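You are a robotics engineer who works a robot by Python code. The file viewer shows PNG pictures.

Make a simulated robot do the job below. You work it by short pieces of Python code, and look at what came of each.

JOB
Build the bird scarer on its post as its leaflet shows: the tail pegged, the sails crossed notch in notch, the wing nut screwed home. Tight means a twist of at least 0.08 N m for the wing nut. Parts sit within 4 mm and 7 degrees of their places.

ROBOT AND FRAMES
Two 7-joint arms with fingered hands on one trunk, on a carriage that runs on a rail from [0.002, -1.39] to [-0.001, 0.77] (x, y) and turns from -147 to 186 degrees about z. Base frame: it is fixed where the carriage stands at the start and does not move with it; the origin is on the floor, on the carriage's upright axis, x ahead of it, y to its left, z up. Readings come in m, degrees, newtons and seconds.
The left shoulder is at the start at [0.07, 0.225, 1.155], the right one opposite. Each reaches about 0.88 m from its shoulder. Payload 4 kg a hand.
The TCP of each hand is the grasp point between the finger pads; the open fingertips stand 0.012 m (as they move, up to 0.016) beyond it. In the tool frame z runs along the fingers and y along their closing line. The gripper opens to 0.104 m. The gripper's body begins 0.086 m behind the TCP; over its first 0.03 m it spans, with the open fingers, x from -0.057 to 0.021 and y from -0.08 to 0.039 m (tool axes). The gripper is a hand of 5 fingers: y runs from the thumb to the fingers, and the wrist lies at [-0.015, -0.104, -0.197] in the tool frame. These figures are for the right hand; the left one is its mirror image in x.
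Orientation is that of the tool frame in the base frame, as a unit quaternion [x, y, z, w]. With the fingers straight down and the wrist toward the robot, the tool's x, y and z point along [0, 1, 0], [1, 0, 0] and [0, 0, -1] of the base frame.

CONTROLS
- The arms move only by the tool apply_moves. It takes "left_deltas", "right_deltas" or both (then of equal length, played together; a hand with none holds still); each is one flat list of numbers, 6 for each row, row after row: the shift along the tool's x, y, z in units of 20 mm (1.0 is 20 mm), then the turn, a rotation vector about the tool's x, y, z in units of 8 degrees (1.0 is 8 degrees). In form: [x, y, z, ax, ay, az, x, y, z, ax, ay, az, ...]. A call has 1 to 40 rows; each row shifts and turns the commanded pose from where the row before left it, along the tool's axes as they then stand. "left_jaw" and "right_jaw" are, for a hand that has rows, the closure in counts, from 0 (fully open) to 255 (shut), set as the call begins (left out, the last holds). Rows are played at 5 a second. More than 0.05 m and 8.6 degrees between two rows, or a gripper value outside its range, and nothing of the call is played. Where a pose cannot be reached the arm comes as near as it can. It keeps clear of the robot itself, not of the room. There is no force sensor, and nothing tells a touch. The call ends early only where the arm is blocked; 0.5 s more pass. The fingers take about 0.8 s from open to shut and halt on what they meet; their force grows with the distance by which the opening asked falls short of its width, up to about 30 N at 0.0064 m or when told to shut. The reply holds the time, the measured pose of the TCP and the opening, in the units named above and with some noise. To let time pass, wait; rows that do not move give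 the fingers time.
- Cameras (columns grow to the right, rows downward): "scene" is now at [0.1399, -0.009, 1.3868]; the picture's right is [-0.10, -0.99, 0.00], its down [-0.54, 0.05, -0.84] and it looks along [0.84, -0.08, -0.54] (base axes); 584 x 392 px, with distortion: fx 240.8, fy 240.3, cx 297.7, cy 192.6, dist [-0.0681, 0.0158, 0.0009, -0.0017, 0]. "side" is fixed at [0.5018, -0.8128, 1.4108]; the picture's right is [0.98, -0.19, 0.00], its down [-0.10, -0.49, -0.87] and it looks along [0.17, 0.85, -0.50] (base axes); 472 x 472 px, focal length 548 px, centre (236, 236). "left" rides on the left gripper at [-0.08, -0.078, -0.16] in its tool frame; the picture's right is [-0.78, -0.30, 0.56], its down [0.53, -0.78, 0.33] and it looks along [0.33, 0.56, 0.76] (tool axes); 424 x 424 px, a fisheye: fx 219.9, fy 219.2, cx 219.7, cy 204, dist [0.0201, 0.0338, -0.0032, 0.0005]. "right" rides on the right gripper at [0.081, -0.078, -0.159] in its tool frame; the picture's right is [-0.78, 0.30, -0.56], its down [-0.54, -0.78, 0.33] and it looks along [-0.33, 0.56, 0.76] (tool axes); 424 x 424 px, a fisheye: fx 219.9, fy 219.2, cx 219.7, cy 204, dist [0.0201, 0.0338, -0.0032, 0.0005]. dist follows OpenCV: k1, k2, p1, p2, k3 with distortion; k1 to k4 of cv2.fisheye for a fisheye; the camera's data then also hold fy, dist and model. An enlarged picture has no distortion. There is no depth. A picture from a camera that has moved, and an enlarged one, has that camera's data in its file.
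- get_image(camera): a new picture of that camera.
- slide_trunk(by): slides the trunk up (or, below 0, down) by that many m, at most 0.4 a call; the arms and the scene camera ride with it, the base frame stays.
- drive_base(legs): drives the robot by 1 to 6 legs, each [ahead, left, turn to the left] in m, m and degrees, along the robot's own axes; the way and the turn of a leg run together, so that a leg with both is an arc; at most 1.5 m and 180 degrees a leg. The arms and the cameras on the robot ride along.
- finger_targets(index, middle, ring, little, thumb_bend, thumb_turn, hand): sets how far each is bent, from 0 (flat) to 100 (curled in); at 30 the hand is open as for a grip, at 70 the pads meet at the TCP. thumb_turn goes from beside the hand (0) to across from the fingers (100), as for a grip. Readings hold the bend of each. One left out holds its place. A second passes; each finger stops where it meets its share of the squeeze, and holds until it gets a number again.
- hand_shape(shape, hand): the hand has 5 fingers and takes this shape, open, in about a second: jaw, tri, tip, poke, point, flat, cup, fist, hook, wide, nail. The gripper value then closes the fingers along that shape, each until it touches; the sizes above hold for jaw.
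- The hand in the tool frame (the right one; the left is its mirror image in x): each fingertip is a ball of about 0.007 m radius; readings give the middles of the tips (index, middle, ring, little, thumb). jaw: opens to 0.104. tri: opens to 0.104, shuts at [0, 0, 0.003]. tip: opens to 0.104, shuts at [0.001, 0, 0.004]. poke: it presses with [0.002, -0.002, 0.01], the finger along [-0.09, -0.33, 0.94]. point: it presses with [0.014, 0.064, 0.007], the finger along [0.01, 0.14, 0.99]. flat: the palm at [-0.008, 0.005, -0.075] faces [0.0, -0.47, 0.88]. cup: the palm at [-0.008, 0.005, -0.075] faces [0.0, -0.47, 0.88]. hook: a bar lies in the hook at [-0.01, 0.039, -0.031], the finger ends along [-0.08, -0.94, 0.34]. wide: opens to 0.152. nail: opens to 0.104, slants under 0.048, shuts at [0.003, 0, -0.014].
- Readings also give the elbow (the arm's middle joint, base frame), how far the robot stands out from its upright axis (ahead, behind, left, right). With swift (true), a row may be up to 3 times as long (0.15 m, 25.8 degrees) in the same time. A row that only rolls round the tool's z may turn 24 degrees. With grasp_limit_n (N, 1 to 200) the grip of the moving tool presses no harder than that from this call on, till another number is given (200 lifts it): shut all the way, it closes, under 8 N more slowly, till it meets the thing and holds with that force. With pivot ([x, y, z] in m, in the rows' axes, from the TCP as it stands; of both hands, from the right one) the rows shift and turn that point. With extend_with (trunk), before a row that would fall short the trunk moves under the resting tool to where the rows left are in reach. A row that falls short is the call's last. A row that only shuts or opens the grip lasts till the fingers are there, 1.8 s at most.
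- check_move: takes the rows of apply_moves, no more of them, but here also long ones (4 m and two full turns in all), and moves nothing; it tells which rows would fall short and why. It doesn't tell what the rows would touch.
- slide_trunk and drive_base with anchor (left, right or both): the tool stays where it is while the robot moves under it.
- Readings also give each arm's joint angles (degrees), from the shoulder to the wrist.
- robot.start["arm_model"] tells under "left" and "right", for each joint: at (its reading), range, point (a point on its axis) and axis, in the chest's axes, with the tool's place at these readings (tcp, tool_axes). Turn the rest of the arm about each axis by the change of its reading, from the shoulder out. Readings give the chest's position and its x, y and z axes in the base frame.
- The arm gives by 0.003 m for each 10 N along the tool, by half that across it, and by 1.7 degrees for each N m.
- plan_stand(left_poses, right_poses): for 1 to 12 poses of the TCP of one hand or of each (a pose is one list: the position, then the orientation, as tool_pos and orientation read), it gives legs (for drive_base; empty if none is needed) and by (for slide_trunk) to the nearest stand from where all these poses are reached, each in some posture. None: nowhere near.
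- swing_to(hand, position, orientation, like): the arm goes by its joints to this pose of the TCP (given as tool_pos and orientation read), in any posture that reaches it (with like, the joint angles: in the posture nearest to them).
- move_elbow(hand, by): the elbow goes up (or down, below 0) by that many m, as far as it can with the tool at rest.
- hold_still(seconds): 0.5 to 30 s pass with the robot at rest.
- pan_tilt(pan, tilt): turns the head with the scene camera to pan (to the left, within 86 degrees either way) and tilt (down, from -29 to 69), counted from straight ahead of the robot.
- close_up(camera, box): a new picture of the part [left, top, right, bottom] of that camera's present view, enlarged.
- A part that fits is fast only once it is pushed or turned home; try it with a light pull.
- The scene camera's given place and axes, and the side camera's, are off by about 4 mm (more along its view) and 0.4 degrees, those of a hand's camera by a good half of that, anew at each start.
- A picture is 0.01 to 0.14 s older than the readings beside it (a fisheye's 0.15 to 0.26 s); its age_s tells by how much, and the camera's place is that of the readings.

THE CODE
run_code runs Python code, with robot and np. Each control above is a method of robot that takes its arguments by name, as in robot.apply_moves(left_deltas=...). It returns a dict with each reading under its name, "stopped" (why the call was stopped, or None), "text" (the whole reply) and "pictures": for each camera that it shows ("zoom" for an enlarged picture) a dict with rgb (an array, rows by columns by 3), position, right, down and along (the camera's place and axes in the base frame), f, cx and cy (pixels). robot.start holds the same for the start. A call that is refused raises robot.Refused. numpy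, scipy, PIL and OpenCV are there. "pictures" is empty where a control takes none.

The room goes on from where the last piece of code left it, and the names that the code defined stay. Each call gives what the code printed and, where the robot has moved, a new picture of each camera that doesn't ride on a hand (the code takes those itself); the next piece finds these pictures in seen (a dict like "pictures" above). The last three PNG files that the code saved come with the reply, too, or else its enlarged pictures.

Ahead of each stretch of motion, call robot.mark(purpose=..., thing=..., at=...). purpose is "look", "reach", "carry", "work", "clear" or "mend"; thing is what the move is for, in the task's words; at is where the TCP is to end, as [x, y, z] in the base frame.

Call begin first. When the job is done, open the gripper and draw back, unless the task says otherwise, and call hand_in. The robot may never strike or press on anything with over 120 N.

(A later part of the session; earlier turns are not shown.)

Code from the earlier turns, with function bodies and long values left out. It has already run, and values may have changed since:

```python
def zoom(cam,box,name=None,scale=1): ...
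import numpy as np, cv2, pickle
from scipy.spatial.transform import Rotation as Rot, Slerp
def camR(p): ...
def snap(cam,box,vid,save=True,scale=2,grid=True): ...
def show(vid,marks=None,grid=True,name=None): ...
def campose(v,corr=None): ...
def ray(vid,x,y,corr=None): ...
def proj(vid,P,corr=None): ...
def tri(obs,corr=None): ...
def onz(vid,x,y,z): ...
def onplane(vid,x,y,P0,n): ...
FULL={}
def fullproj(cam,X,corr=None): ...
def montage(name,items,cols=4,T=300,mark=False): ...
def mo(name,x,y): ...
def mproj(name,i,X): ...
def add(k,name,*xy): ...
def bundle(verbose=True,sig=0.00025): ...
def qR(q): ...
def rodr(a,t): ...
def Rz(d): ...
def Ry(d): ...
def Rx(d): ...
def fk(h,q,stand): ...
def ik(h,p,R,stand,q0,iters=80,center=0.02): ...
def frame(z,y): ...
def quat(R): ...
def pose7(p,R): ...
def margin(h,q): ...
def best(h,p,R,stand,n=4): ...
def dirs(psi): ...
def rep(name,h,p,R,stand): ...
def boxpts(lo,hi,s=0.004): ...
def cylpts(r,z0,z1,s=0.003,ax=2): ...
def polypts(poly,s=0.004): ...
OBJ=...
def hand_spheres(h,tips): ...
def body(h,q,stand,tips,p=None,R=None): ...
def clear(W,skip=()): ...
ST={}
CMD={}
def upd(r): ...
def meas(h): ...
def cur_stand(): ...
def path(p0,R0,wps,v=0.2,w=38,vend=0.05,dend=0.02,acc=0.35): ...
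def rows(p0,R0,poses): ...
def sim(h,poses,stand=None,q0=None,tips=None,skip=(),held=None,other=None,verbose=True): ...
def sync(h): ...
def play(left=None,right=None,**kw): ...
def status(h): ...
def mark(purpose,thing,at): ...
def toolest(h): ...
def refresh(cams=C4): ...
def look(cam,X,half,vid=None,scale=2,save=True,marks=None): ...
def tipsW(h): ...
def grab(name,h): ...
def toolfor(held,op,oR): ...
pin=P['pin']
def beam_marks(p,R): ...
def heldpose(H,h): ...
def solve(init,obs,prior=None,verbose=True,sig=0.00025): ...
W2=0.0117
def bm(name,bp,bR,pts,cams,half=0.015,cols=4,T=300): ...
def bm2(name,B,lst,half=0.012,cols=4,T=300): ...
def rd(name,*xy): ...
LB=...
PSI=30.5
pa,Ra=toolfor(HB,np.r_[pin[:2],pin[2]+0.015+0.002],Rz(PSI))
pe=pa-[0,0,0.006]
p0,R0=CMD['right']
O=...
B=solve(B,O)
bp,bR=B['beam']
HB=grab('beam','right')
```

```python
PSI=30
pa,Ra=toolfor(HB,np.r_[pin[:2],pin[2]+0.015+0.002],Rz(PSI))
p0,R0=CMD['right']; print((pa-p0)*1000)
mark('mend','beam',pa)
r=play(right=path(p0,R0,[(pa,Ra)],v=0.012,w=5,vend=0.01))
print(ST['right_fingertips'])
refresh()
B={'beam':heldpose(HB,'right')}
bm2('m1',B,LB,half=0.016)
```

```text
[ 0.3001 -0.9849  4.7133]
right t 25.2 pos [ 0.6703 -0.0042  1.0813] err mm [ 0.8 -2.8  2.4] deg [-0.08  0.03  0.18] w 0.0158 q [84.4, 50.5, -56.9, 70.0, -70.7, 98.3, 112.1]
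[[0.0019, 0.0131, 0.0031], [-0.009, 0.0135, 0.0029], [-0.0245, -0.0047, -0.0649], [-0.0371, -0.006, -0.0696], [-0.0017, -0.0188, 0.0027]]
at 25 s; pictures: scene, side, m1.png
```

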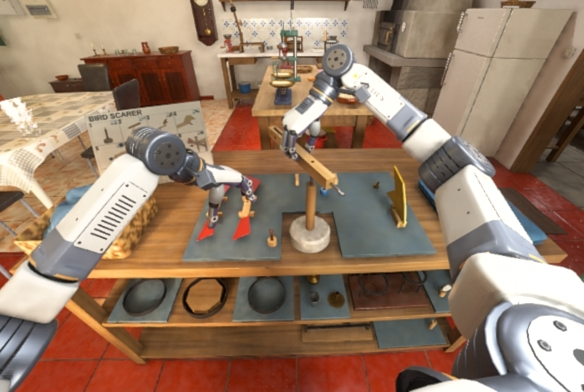

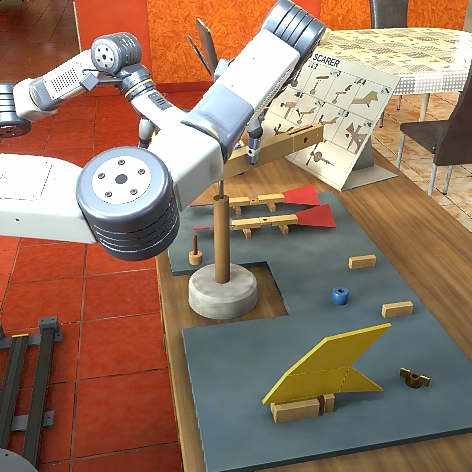

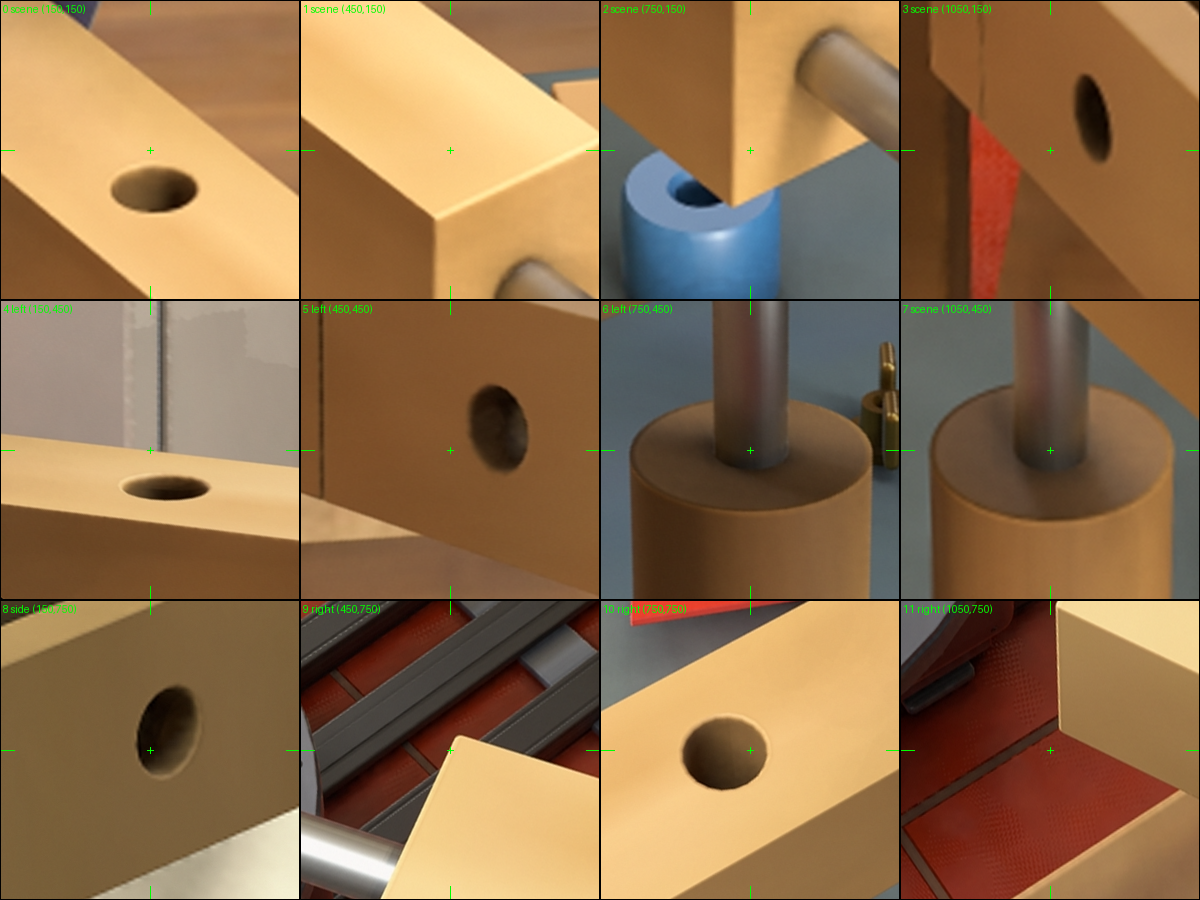

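```python
O=rd('m1',(154.5,189),(436,219),(733,208),(1093,118),(165.5,488),(498,428),(751,454),(1052,452),(169,732),(458,735),(726,752),(1059,730))
B=solve(B,O)
bp,bR=B['beam']; print('bottom hole - pin',(bp+bR@[0,0,-0.015]-pin)*1000)
OBJ['beam']=('beam',bp,bR); HB=grab('beam','right'); print(HB, FULL['right']['tool'],CMD['right'][0])
r=robot.check_move(right_deltas=[0,0,0,0,0,0]); print(r['text']); print(tipsW('right'))
```

```text
res mm [0.29 0.25 0.17 0.4  0.16 0.3  0.09 0.11 0.04 0.33 0.1  0.17]
 cam left [-0.8  0.6  0.9] [ 0.02 -0.07  0.02]
 cam right [-0.  -1.1 -0.6] [-0.03 -0.02  0.03]
 cam scene [0.3 0.2 0. ] [-0.  0. -0.]
 cam side [-0.  0.  0.] [0. 0. 0.]
  beam [ 0.6263 -0.0295  1.0717] ypr [28.2  -2.07 -1.31] d [-1.6  1.1 -3. ] [-1.3 -2.  -1.8] sd [0.24 0.25 0.24] [0.47 0.07 0.08]
bottom hole - pin [-1.2944  0.0678 -0.981 ]
('beam', array([ 0.0519, -0.0035,  0.0018]), array([[-0.9973, -0.0161, -0.0714],
       [-0.0164,  0.9999,  0.0029],
       [ 0.0714,  0.0041, -0.9974]])) [ 0.6699 -0.0022  1.0794] [ 0.6695 -0.0014  1.0789]
every row is in reach
right fingertips at the last pose, as now bent (base frame): [[0.662, 0.008, 1.076], [0.671, 0.013, 1.077], [0.687, 0.003, 1.147], [0.697, 0.009, 1.153], [0.681, -0.018, 1.077]]
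[[ 0.6618  0.0093  1.0753]
 [ 0.671   0.0149  1.0767]
 [ 0.6863  0.0042  1.1461]
 [ 0.6974  0.009   1.1522]
 [ 0.6804 -0.0169  1.0768]]
at 25 s; pictures: scene, side
```

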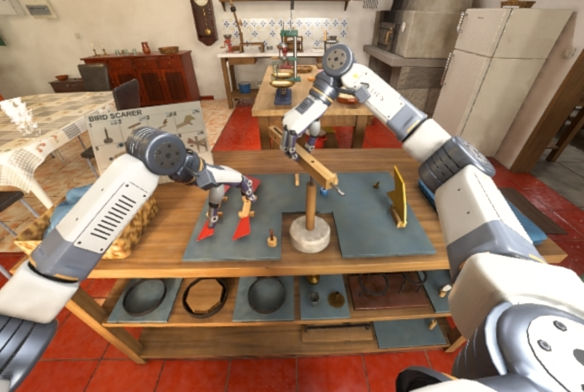

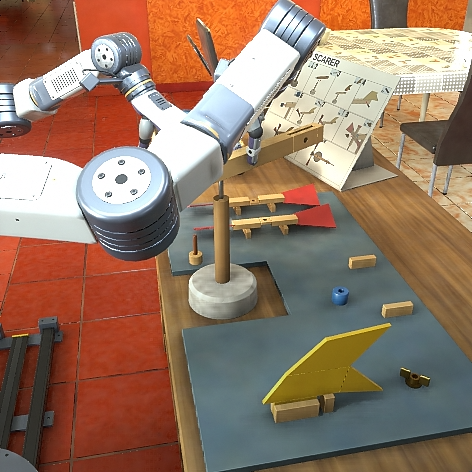

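```python
PSI=29
pa,Ra=toolfor(HB,np.r_[pin[:2],pin[2]+0.015-0.003],Rz(PSI)); pe=pa-[0,0,0.013]
p0,R0=CMD['right']; print((pa-p0)*1000)
mark('carry','beam',pe-[0,0,0.022])
r=play(right=path(p0,R0,[(pa,Ra),(pe,Ra)],v=0.015,w=6,vend=0.015))
print(ST['right_fingertips'])
refresh()
B={'beam':heldpose(HB,'right')}
bm2('m1',B,LB,half=0.016)
```

```text
[ 1.7965  0.4847 -3.7612]
right t 26.9 pos [ 0.6712 -0.0026  1.062 ] err mm [-0.1 -1.7 -0.1] deg [-0.08 -0.01  0.  ] w 0.0155 q [82.9, 49.6, -57.3, 67.7, -69.9, 98.6, 110.4]
[[0.0019, 0.0131, 0.0031], [-0.0082, 0.0139, 0.0039], [-0.0245, -0.0047, -0.0649], [-0.0371, -0.006, -0.0696], [-0.0017, -0.0188, 0.0027]]
at 27 s; pictures: scene, side, m1.png
```

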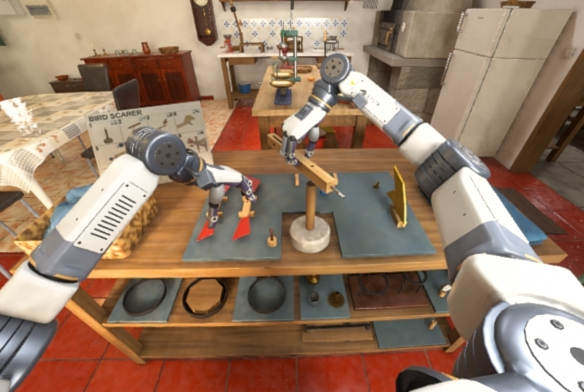

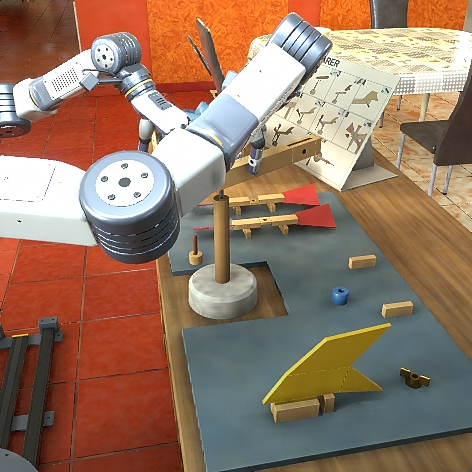

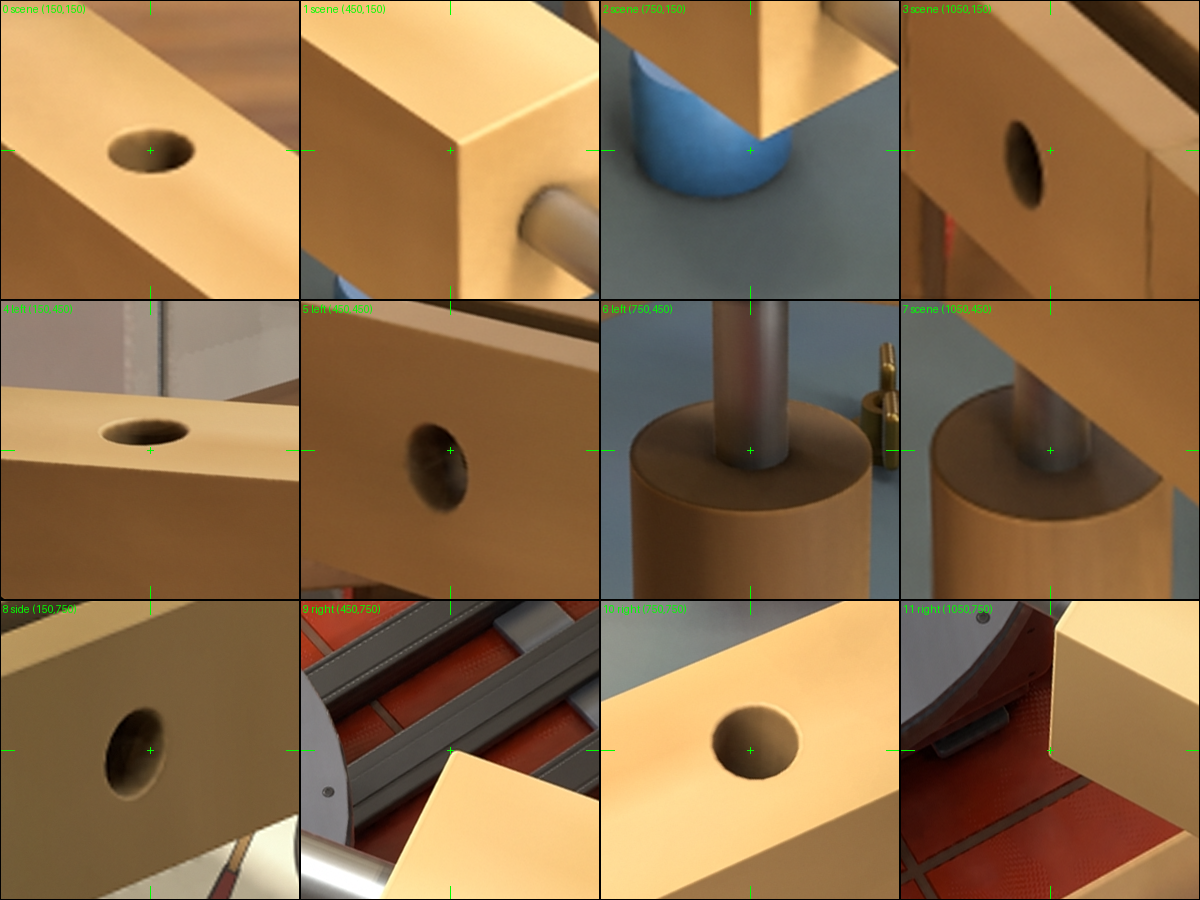

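```python
zs=pin[2]-0.038
pe,Re=toolfor(HB,np.r_[pin[:2],zs+0.015-0.002],Rz(32))
p0,R0=CMD['right']
r=play(right=path(p0,R0,[(pe,Re)],v=0.025,w=6,vend=0.012,dend=0.005))
print(ST['right_fingertips'])
refresh()
B={'beam':(np.r_[pin[:2],zs+0.015],Rz(32))}
LB[6]=('left','beam',(0,W2,-0.015)); LB[7]=('scene','beam',(0,W2,-0.015))
bm2('m1',B,LB,half=0.02)
```

```text
right t 28.6 pos [0.6694 0.0023 1.0482] err mm [-0.3  1.  10.1] deg [ 0.21 -0.55  0.09] w 0.0156 q [81.4, 49.2, -57.5, 67.5, -69.7, 98.4, 106.9]
[[0.0021, 0.0124, 0.0033], [-0.0079, 0.0133, 0.0027], [-0.0245, -0.0047, -0.0649], [-0.0371, -0.006, -0.0696], [-0.0036, -0.0189, 0.0032]]
at 29 s; pictures: scene, side, m1.png
```

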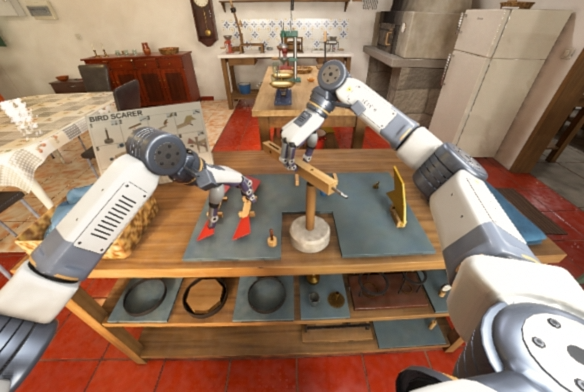

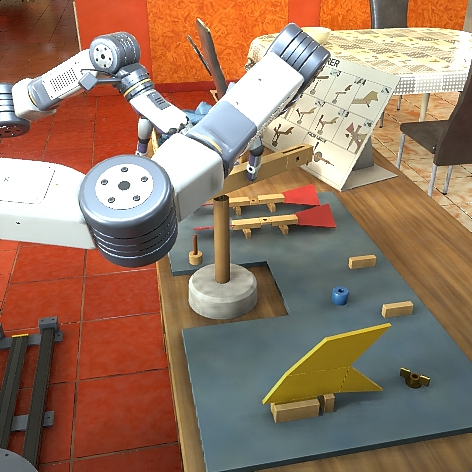

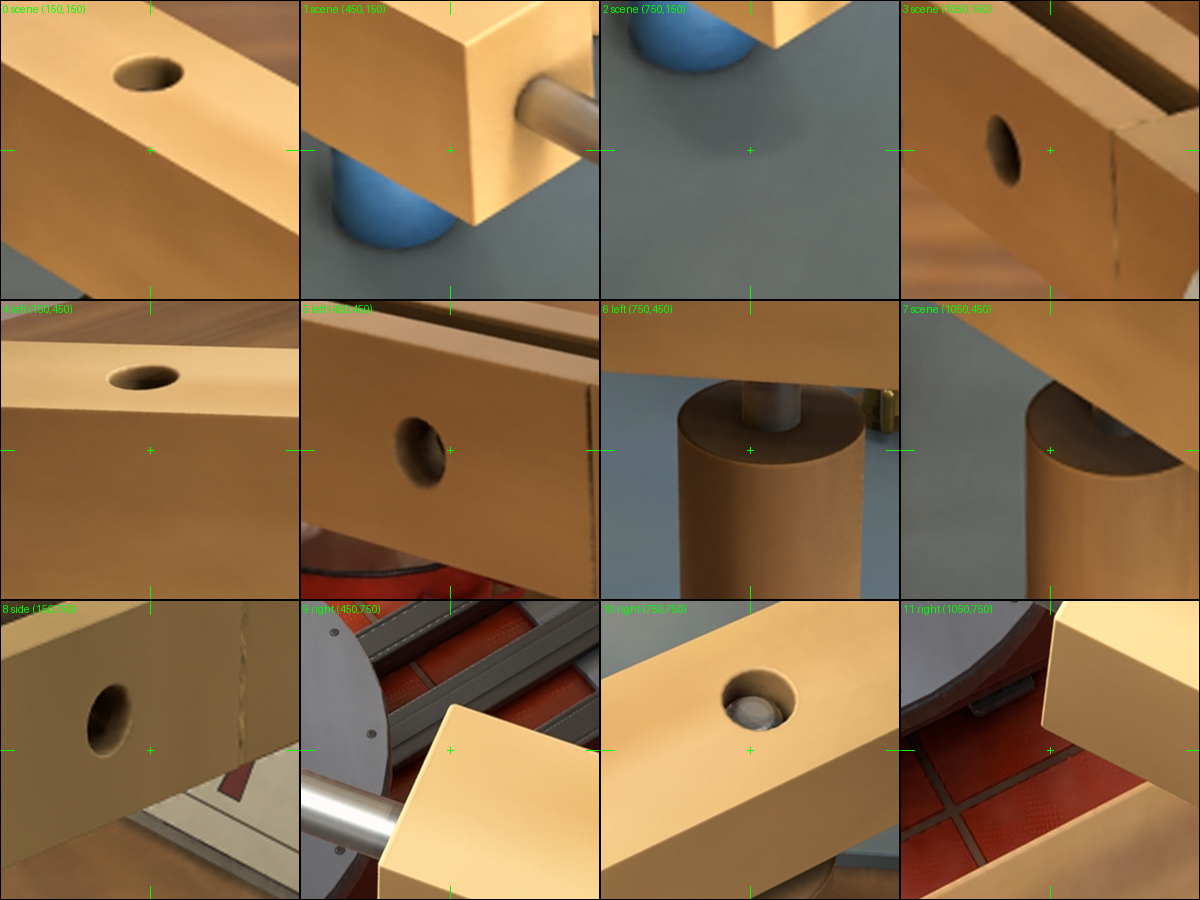

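```python
O=rd('m1',(148.5,74),(467,46),(775,49),(1003.5,150),(143,378),(421,453),(109,721),(452,703),(760,699),(1042,724))
O+=[(None,pin-[0,0,0.038],mo('m1',771,421)),(None,pin-[0,0,0.038],mo('m1',1122,421)),('beam',(-0.075,-W2,0.015),mo('m1',379,864))]
B=solve(B,O)
bp,bR=B['beam']; print('bottom hole - pin',(bp+bR@[0,0,-0.015]-pin)*1000)
OBJ['beam']=('beam',bp,bR); print(HB, FULL['right']['tool'],CMD['right'][0])
pa=(FULL['right']['tool']+meas('right')[0])/2; Ra=meas('right')[1]; print(Ra.T@(bp-pa),Ra.T@bR)
look('left',[0.64,-0.02,0.97],0.14,'A1'); look('scene',[0.64,-0.02,0.97],0.16,'A2',marks=[pin-[0,0,0.038],[pin[0],pin[1],0.862]])
```

```text
res mm [0.1  0.21 0.35 0.3  0.24 0.43 0.16 0.22 0.13 0.09 0.29 0.17 0.09]
 cam left [-0.5  0.2  1.4] [-0.09  0.03  0.08]
 cam right [-0.3 -0.7 -0.1] [-0.01 -0.    0.03]
 cam scene [0.1 0.1 0. ] [ 0.01 -0.01 -0.01]
 cam side [0. 0. 0.] [ 0. -0. -0.]
  beam [ 0.6284 -0.0298  1.0464] ypr [34.33  2.98 -0.17] d [ 0.1 -0.2 11.8] [-0.2  3.   2.3] sd [0.24 0.26 0.25] [0.44 0.07 0.08]
bottom hole - pin [ -0.4472  -0.6433 -26.1999]
('beam', array([ 0.0519, -0.0035,  0.0018]), array([[-0.9973, -0.0161, -0.0714],
       [-0.0164,  0.9999,  0.0029],
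       [ 0.0714,  0.0041, -0.9974]])) [0.669  0.0001 1.0497] [0.6697 0.0013 1.0381]
[ 0.0511 -0.0038 -0.0017] [[-0.9908  0.0231 -0.1331]
 [ 0.0227  0.9997  0.005 ]
 [ 0.1332  0.0019 -0.9911]]
at 29 s; pictures: A1.png, A2.png
```

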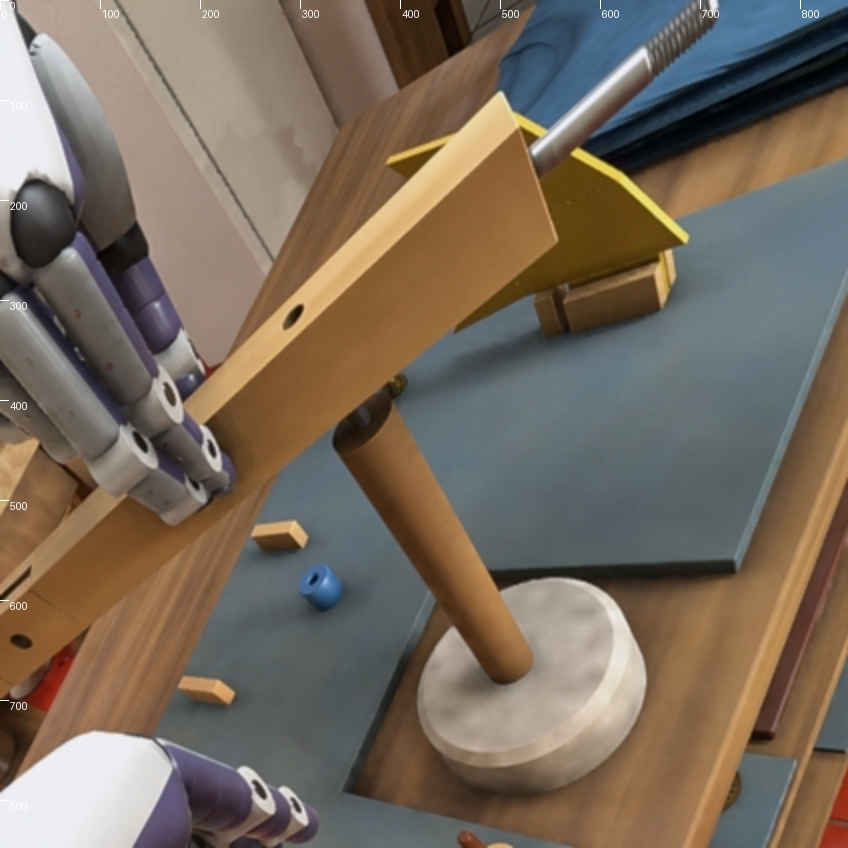

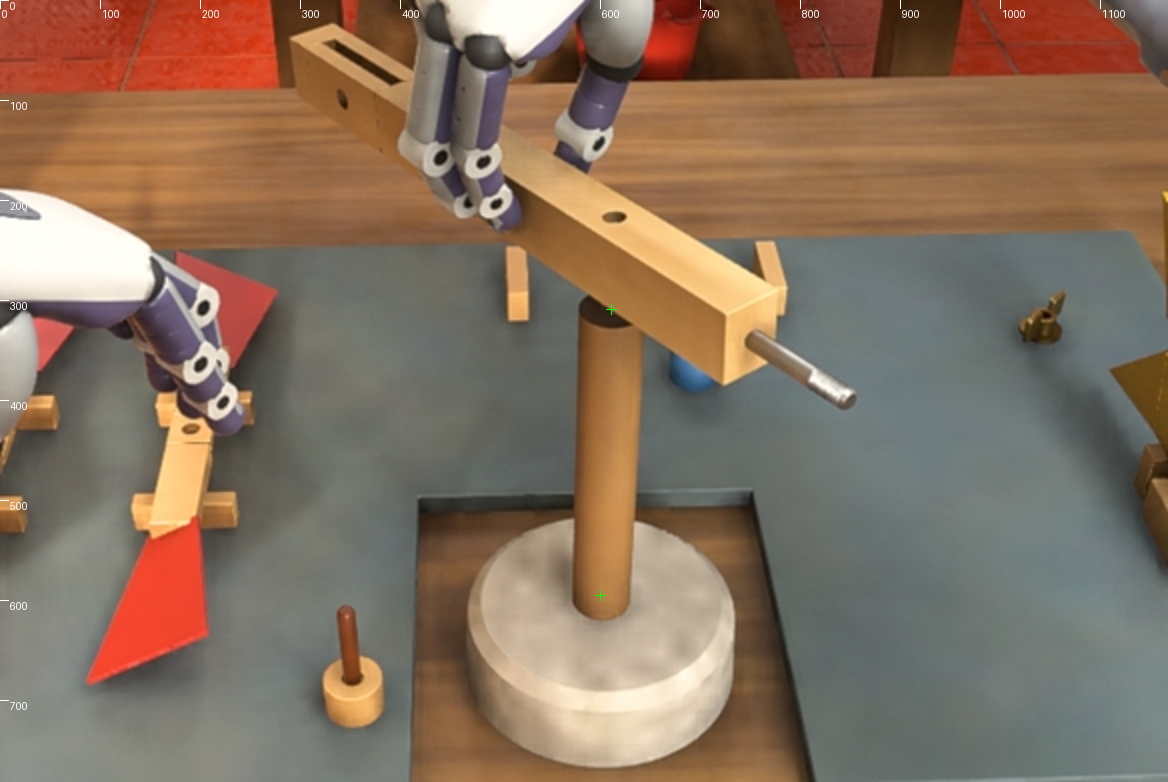

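```python
Rrel=Ra.T@bR; prel=Ra.T@(bp-pa)
HB=('beam',prel+[0,0,0.001],Rrel@Ry(-1.2))
p0,R0=CMD['right']
p1,R1=toolfor(HB,np.r_[pin[:2],bp[2]],Rz(34)@Ry(-0.5)); p1=p1+[0,0.0007,0]
p2=p1-[0,0,0.006]; print((p1-p0)*1000,np.degrees(Rot.from_matrix(R1@R0.T).as_rotvec()))
mark('mend','beam',p2)
r=play(right=path(p0,R0,[(p1,R1)],v=0.025,w=6,vend=0.02)+path(p1,R1,[(p2,R1)],v=0.012,vend=0.012))
print(ST['right_fingertips'])
refresh()
B={'beam':(np.r_[pin[:2],bp[2]-0.006],Rz(34))}
bm2('m1',B,LB,half=0.02)
```

```text
[-0.699   0.3313 13.8462] [ 1.6319 -2.3422 -0.252 ]
right t 30.3 pos [0.6702 0.0013 1.0471] err mm [ 1.2 -0.4  1.1] deg [-0.14 -0.11  0.26] w 0.0155 q [80.3, 50.8, -56.8, 70.4, -69.8, 96.2, 106.7]
[[0.0023, 0.0128, 0.0028], [-0.0078, 0.0138, 0.0029], [-0.0245, -0.0047, -0.0649], [-0.0371, -0.006, -0.0696], [-0.0036, -0.0189, 0.0032]]
at 30 s; pictures: scene, side, m1.png
```

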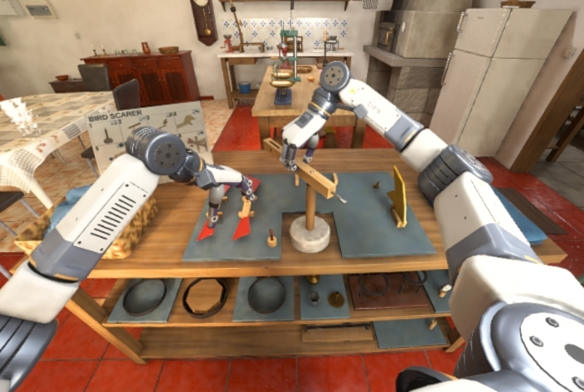

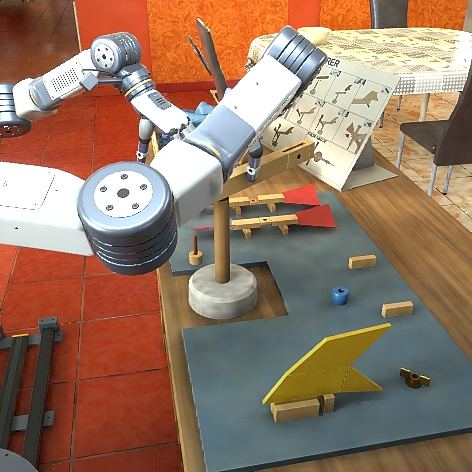

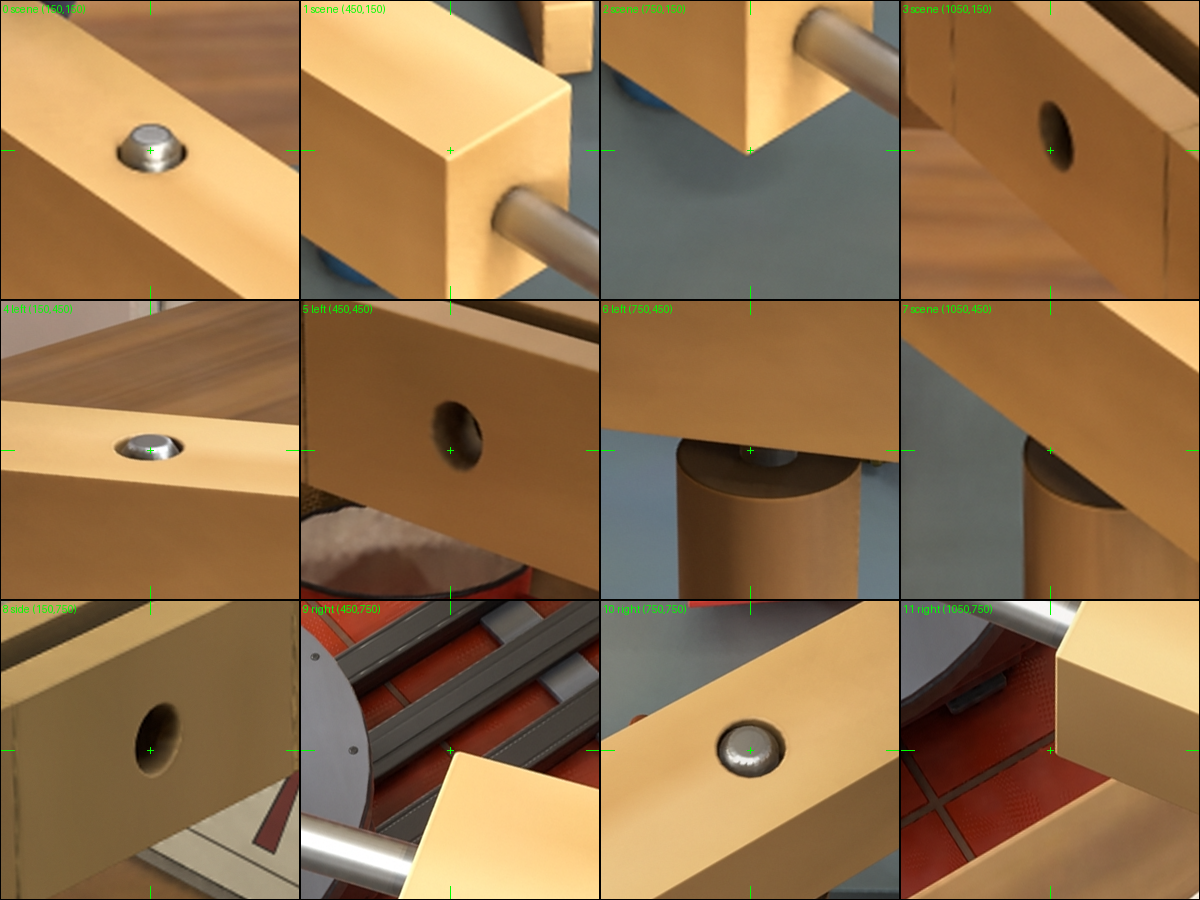

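```python
p0,R0=CMD['right']; pe=p0-[0,0,0.0075]
mark('carry','beam',pe)
r=play(right=path(p0,R0,[(pe,R0)],v=0.012,vend=0.012))
refresh()
B={'beam':(np.r_[pin[:2],zs+0.015],Rz(34))}
bm2('m1',B,LB,half=0.02)
```

```text
right t 31.6 pos [0.6688 0.0009 1.0386] err mm [-0.2 -0.8  0.1] deg [-0.14 -0.11  0.26] w 0.0155 q [79.5, 51.1, -56.8, 70.8, -69.9, 95.4, 106.3]
at 32 s; pictures: scene, side, m1.png
```

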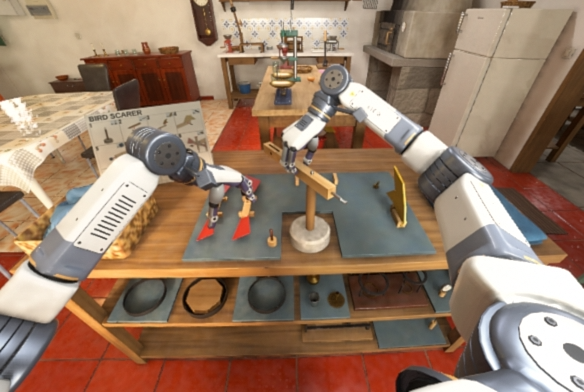

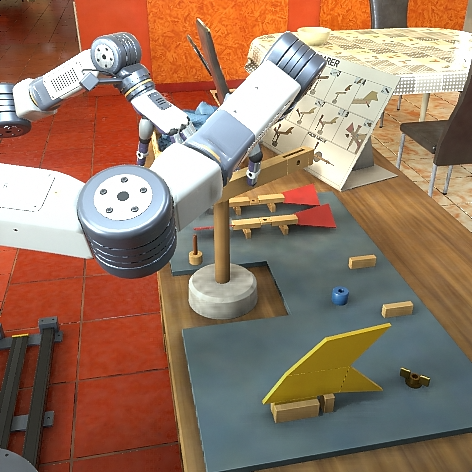

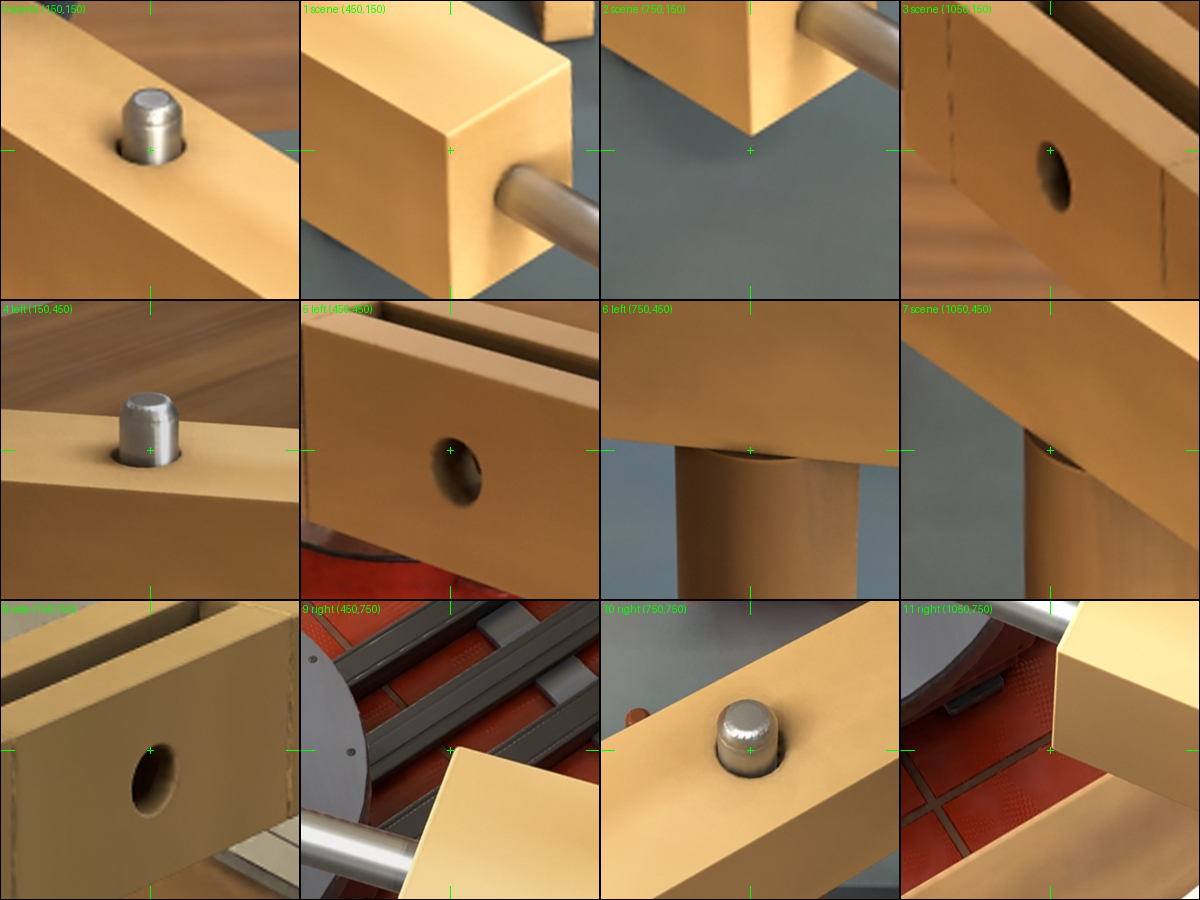

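```python
OBJ['beam']=('beam',np.r_[pin[:2],zs+0.015],Rz(34)@Ry(1))
TT=0.00275
TO={'tip':(0.12,0.105),'sh':(0.035,0.095),'kn':(-0.015,0.045),'nose':(-0.045,0),'low':(0.124,-0.01)}
tobs={
 'tip+':[('T1',847,244),('T2',571,42),('T3',685,171)],'tip-':[('T1',857,260),('T2',589,41),('T3',701,182)],
 'sh+':[('T1',468,331),('T2',680,243),('T3',577,407)],'sh-':[('T1',477,350),('T2',701,242),('T3',596,418)],
 'kn+':[('T1',230,540),('T2',720,519),('T3',408,632)],'kn-':[('T1',238,558),('T2',741,518),('T3',426,643)],
 'nose+':[('T1',92,708),('T2',735,731),('T3',285,779)],'nose-':[('T1',99,726),('T2',755,730),('T3',302,790)],
 'low+':[('T1',799,627),('T2',506,354),('T3',466,355)]}
B=solve({'tail':OBJ['tail'][1:]},[('tail',(TO[k[:-1]][0],TT if k[-1]=='+' else -TT,TO[k[:-1]][1]),o) for k,os in tobs.items() for o in os])
OBJ['tail']=('tail',)+B['tail']; tp_,tR=B['tail']
for xy in[(167,716),(416,677)]: print(tR.T@(onplane('T1',*xy,tp_-tR[:,1]*TT,tR[:,1])-tp_))
for xy in[(693,765),(714,764),(707,694),(724,712)]: print(tR.T@(onplane('T2',*xy,tp_-tR[:,0]*0.029,tR[:,0])-tp_))
Rg=tR@frame([1,0,-1],[0,1,0]); pg=tp_+tR@[-0.001,0,0.030]
p0,R0=CMD['right']; pre=pg-Rg[:,2]*0.075
JAW=np.array([[0.006,0.059,0.003],[-0.011,0.059,0.004],[-0.028,0.06,0],[-0.043,0.057,-0.019],[0,-0.06,0.002]])
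def jawtips(w,h='right'):
    t=1-w/0.104; S=np.array([[0.006,0.007,0.004],[-0.011,0.007,0.004],[-0.027,0.008,0],[-0.042,0.01,-0.012],[0,-0.008,0.003]]); o=JAW*(1-t)+S*t
    return o*([1,1,1] if h=='right' else [-1,1,1])
def tritips(w,h='right'):
    o=np.array([[0.009,w/2+0.007,0.0035],[-0.009,w/2+0.007,0.0035],[-0.025,-0.006,-0.056],[-0.036,-0.008,-0.06],[0,-w/2-0.0075,0.003]]); return o*([1,1,1] if h=='right' else [-1,1,1])
pA=path(p0,R0,[(p0+[0,0,0.05],R0),([0.65,-0.16,1.10],Rz(15)@frame([0.45,0,-1],[0,1,0])),(pre,Rg)],vend=0.12)
q=sim('right',pA,tips=tritips(0.055))
pB=path(pre,Rg,[(pg,Rg)],v=0.12,vend=0.05); q=sim('right',pB,q0=q,tips=jawtips(0.045))
print(robot.check_move(right_deltas=rows(p0,R0,pA+pB))['text'])
```

```text
res mm [0.22 0.44 0.44 0.42 0.41 0.2  0.17 0.31 0.12 0.29 0.28 0.77 0.2  0.15 0.28 0.09 0.23 0.07 0.17 0.31 0.16 0.2  0.16 0.25 0.67 0.19 0.22]
 cam right [ 0.2 -0.1 -0.6] [ 0.07 -0.04 -0.03]
 cam scene [-0.2  0.2  0.1] [-0.   -0.    0.01]
 cam side [ 0. -0.  0.] [-0.  0. -0.]
  tail [ 0.6753 -0.3199  0.8595] ypr [ 0.1   0.   -0.08] d [ 0.   0.6 -0. ] [-0.1  0.   0.1] sd [0.19 0.32 0.32] [0.08 0.06 0.06]
[-0.0294 -0.0027  0.    ]
[ 0.0286 -0.0028 -0.0001]
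[-0.029   0.0018 -0.0282]
[-0.029  -0.004  -0.0285]
[-0.029   0.0028 -0.0024]
[-0.029  -0.0031 -0.0095]
right 14 rows; ik err 0.0000 margin (np.float64(17.230573967490628), 1, array([ 85.,  50., -59.,  69., -68.,  98., 108.])) end q [ 79. 117. -96. 108. -42.  31.  60.] elbow [ 0.195 -0.504  1.18 ]
  clear: {'post': (27, 3, 23), 'beam': (12, 0, 52), 'tail': (53, 13, 30)}
right 6 rows; ik err 0.0000 margin (np.float64(30.9946095044898), 0, array([ 80., 116., -97., 107., -41.,  31.,  59.])) end q [  83.  106. -105.   96.  -32.   29.   49.] elbow [ 0.257 -0.494  1.16 ]
  clear: {'tail': (20, 3, 30), 'room': (45, 5, 23)}
every row is in reach
right fingertips at the last pose, as now bent (base frame): [[0.676, -0.309, 0.886], [0.683, -0.306, 0.893], [0.647, -0.325, 0.953], [0.652, -0.325, 0.965], [0.679, -0.339, 0.89]]
at 32 s; pictures: scene, side
```

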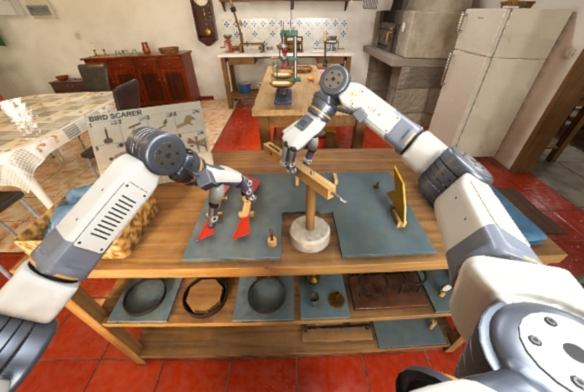

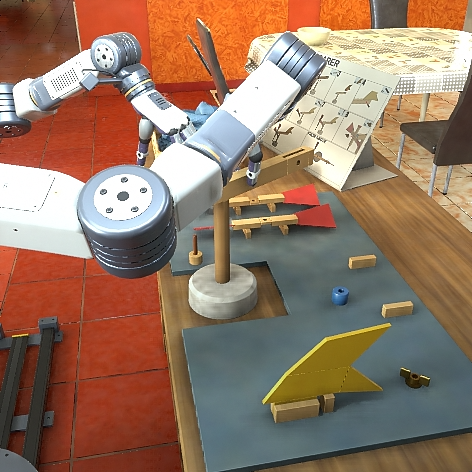

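```python
mark('clear','beam',p0+[0,0,0.05])
r=play(right=[CMD['right']],right_jaw=115)
mark('reach','tail',pg)
r=play(right=pA)
r=upd(robot.hand_shape(shape='jaw',hand='right'))
refresh()
B={'beam':OBJ['beam'][1:]}
LB2=[('scene','beam',(0,0,0.015)),('scene','beam',(-0.075,W2,0.015)),('scene','beam',(0.225,W2,0.015)),('scene','beam',(0.18,W2,0)),
 ('left','beam',(0,0,0.015)),('left','beam',(0.18,W2,0)),('left',None,pin),('scene',None,pin),
 ('side','beam',(0.18,-W2,0)),('side','beam',(0.225,-W2,0.015)),('side','beam',(-0.075,-W2,0.015)),('side',None,pin)]
bm2('m1',B,LB2,half=0.022)
```

```text
right t 33.2 pos [0.6704 0.0011 1.0388] err mm [ 1.4 -0.6  0.3] deg [-0.11 -0.22  0.25] w 0.0566 q [79.5, 51.0, -56.8, 70.7, -70.0, 95.4, 106.1]
right t 36.5 pos [ 0.6227 -0.3226  0.9421] err mm [ 1.4 -2.8 -0.4] deg [ 0.2  -0.03  0.19] w 0.0566 q [79.6, 117.1, -95.7, 107.5, -40.8, 32.0, 59.3]
at 37 s; pictures: scene, side, m1.png
```

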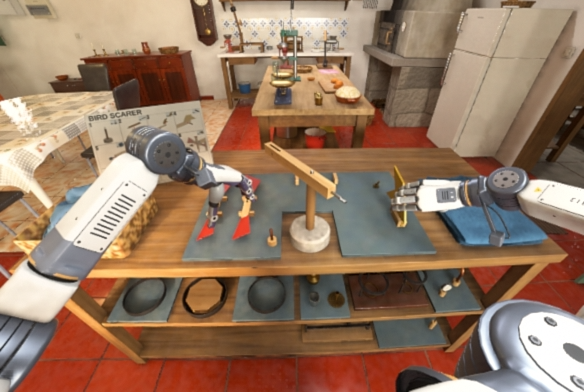

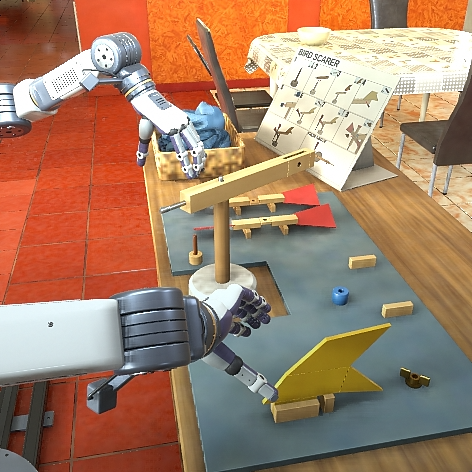

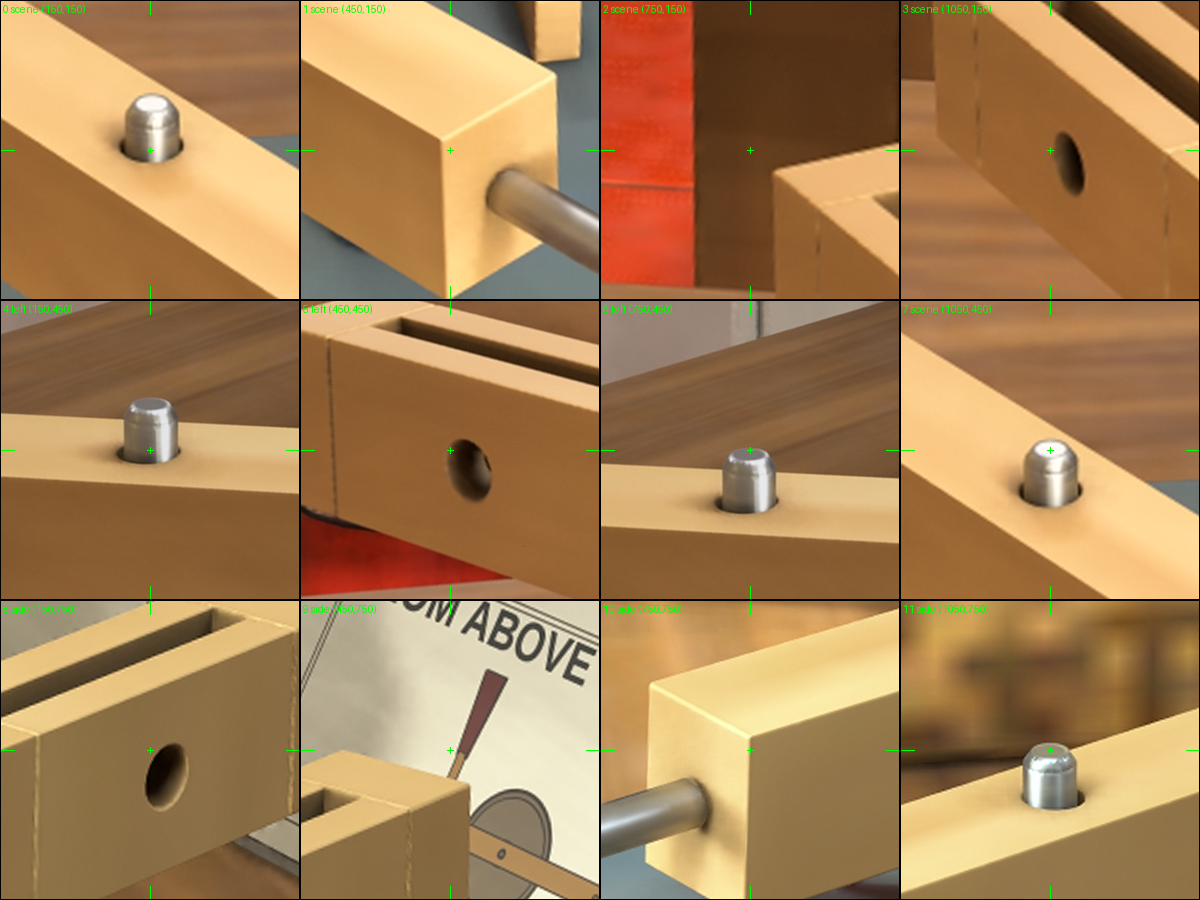

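```python
O=rd('m1',(152,146),(443,141),(774,174),(1070,164),(148.5,452.5),(469,470),(749,455),(1051,448.5),(167,777),(470,785),(750,738),(1050,751))
O+=[('beam',(-0.075,-W2,0.015),mo('m1',556,74)),('beam',(-0.075,W2,0.015),mo('m1',650,685)),('beam',(-0.075,W2,-0.015),mo('m1',646,863)),('beam',(0.225,W2,0.015),mo('m1',342,751)),('beam',(0,0,0.015),mo('m1',1053,799))]
B=solve(B,O); OBJ['beam']=('beam',)+B['beam']; bp,bR=B['beam']
top=bp+bR@[0,0,0.015]
for xy in[(212,607),(247,617)]: print(bR.T@(onplane(*mo('m1',*xy),top,bR[:,2])-bp))
print(meas('right')[0]-CMD['right'][0],FULL['right']['tool']-CMD['right'][0])
pg2=pg+[-0.0005,0.0015,0]
r=play(right=path(*CMD['right'],[(pg2,Rg)],v=0.09,vend=0.05),right_jaw=175)
print(ST['right_fingertips'])
refresh()
look('right',pg,0.05,'A1',marks=list(tipsW('right'))+[tp_+tR@[-0.045,-TT,0],tp_+tR@[-0.015,-TT,0.045]]); look('scene',pg,0.06,'A2',marks=tipsW('right'))
```

```text
res mm [0.11 0.23 0.38 0.31 0.13 0.26 0.2  0.09 0.26 0.13 0.38 0.13 0.21 0.11 0.37 0.39 0.25]
 cam left [-0.6  0.3  0.9] [-0.04  0.02  0.05]
 cam scene [-0.2 -0.   0. ] [0.   0.   0.01]
 cam side [ 0. -0.  0.] [ 0. -0. -0.]
  beam [ 0.6285 -0.03    1.0349] ypr [33.14  2.21 -0.36] d [-0.  -0.5  0.2] [-0.3  1.2 -0.9] sd [0.17 0.18 0.15] [0.35 0.04 0.04]
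[0.2103 0.004  0.015 ]
[ 0.2102 -0.0027  0.015 ]
[ 0.0016 -0.003  -0.0003] [ 0.0011 -0.0014 -0.0009]
right t 39.2 pos [ 0.6734 -0.3176  0.8894] err mm [-0.4  0.7 -0.1] deg [0.16 0.07 0.3 ] w 0.0327 q [86.7, 106.4, -107.9, 95.7, -34.5, 29.3, 50.3]
[[0.0055, 0.0231, 0.004], [-0.0106, 0.0226, 0.0043], [-0.0266, 0.0236, 0.0005], [-0.043, 0.0257, -0.0118], [-0.0004, -0.0238, 0.0034]]
at 39 s; pictures: scene, side, A1.png, A2.png
```

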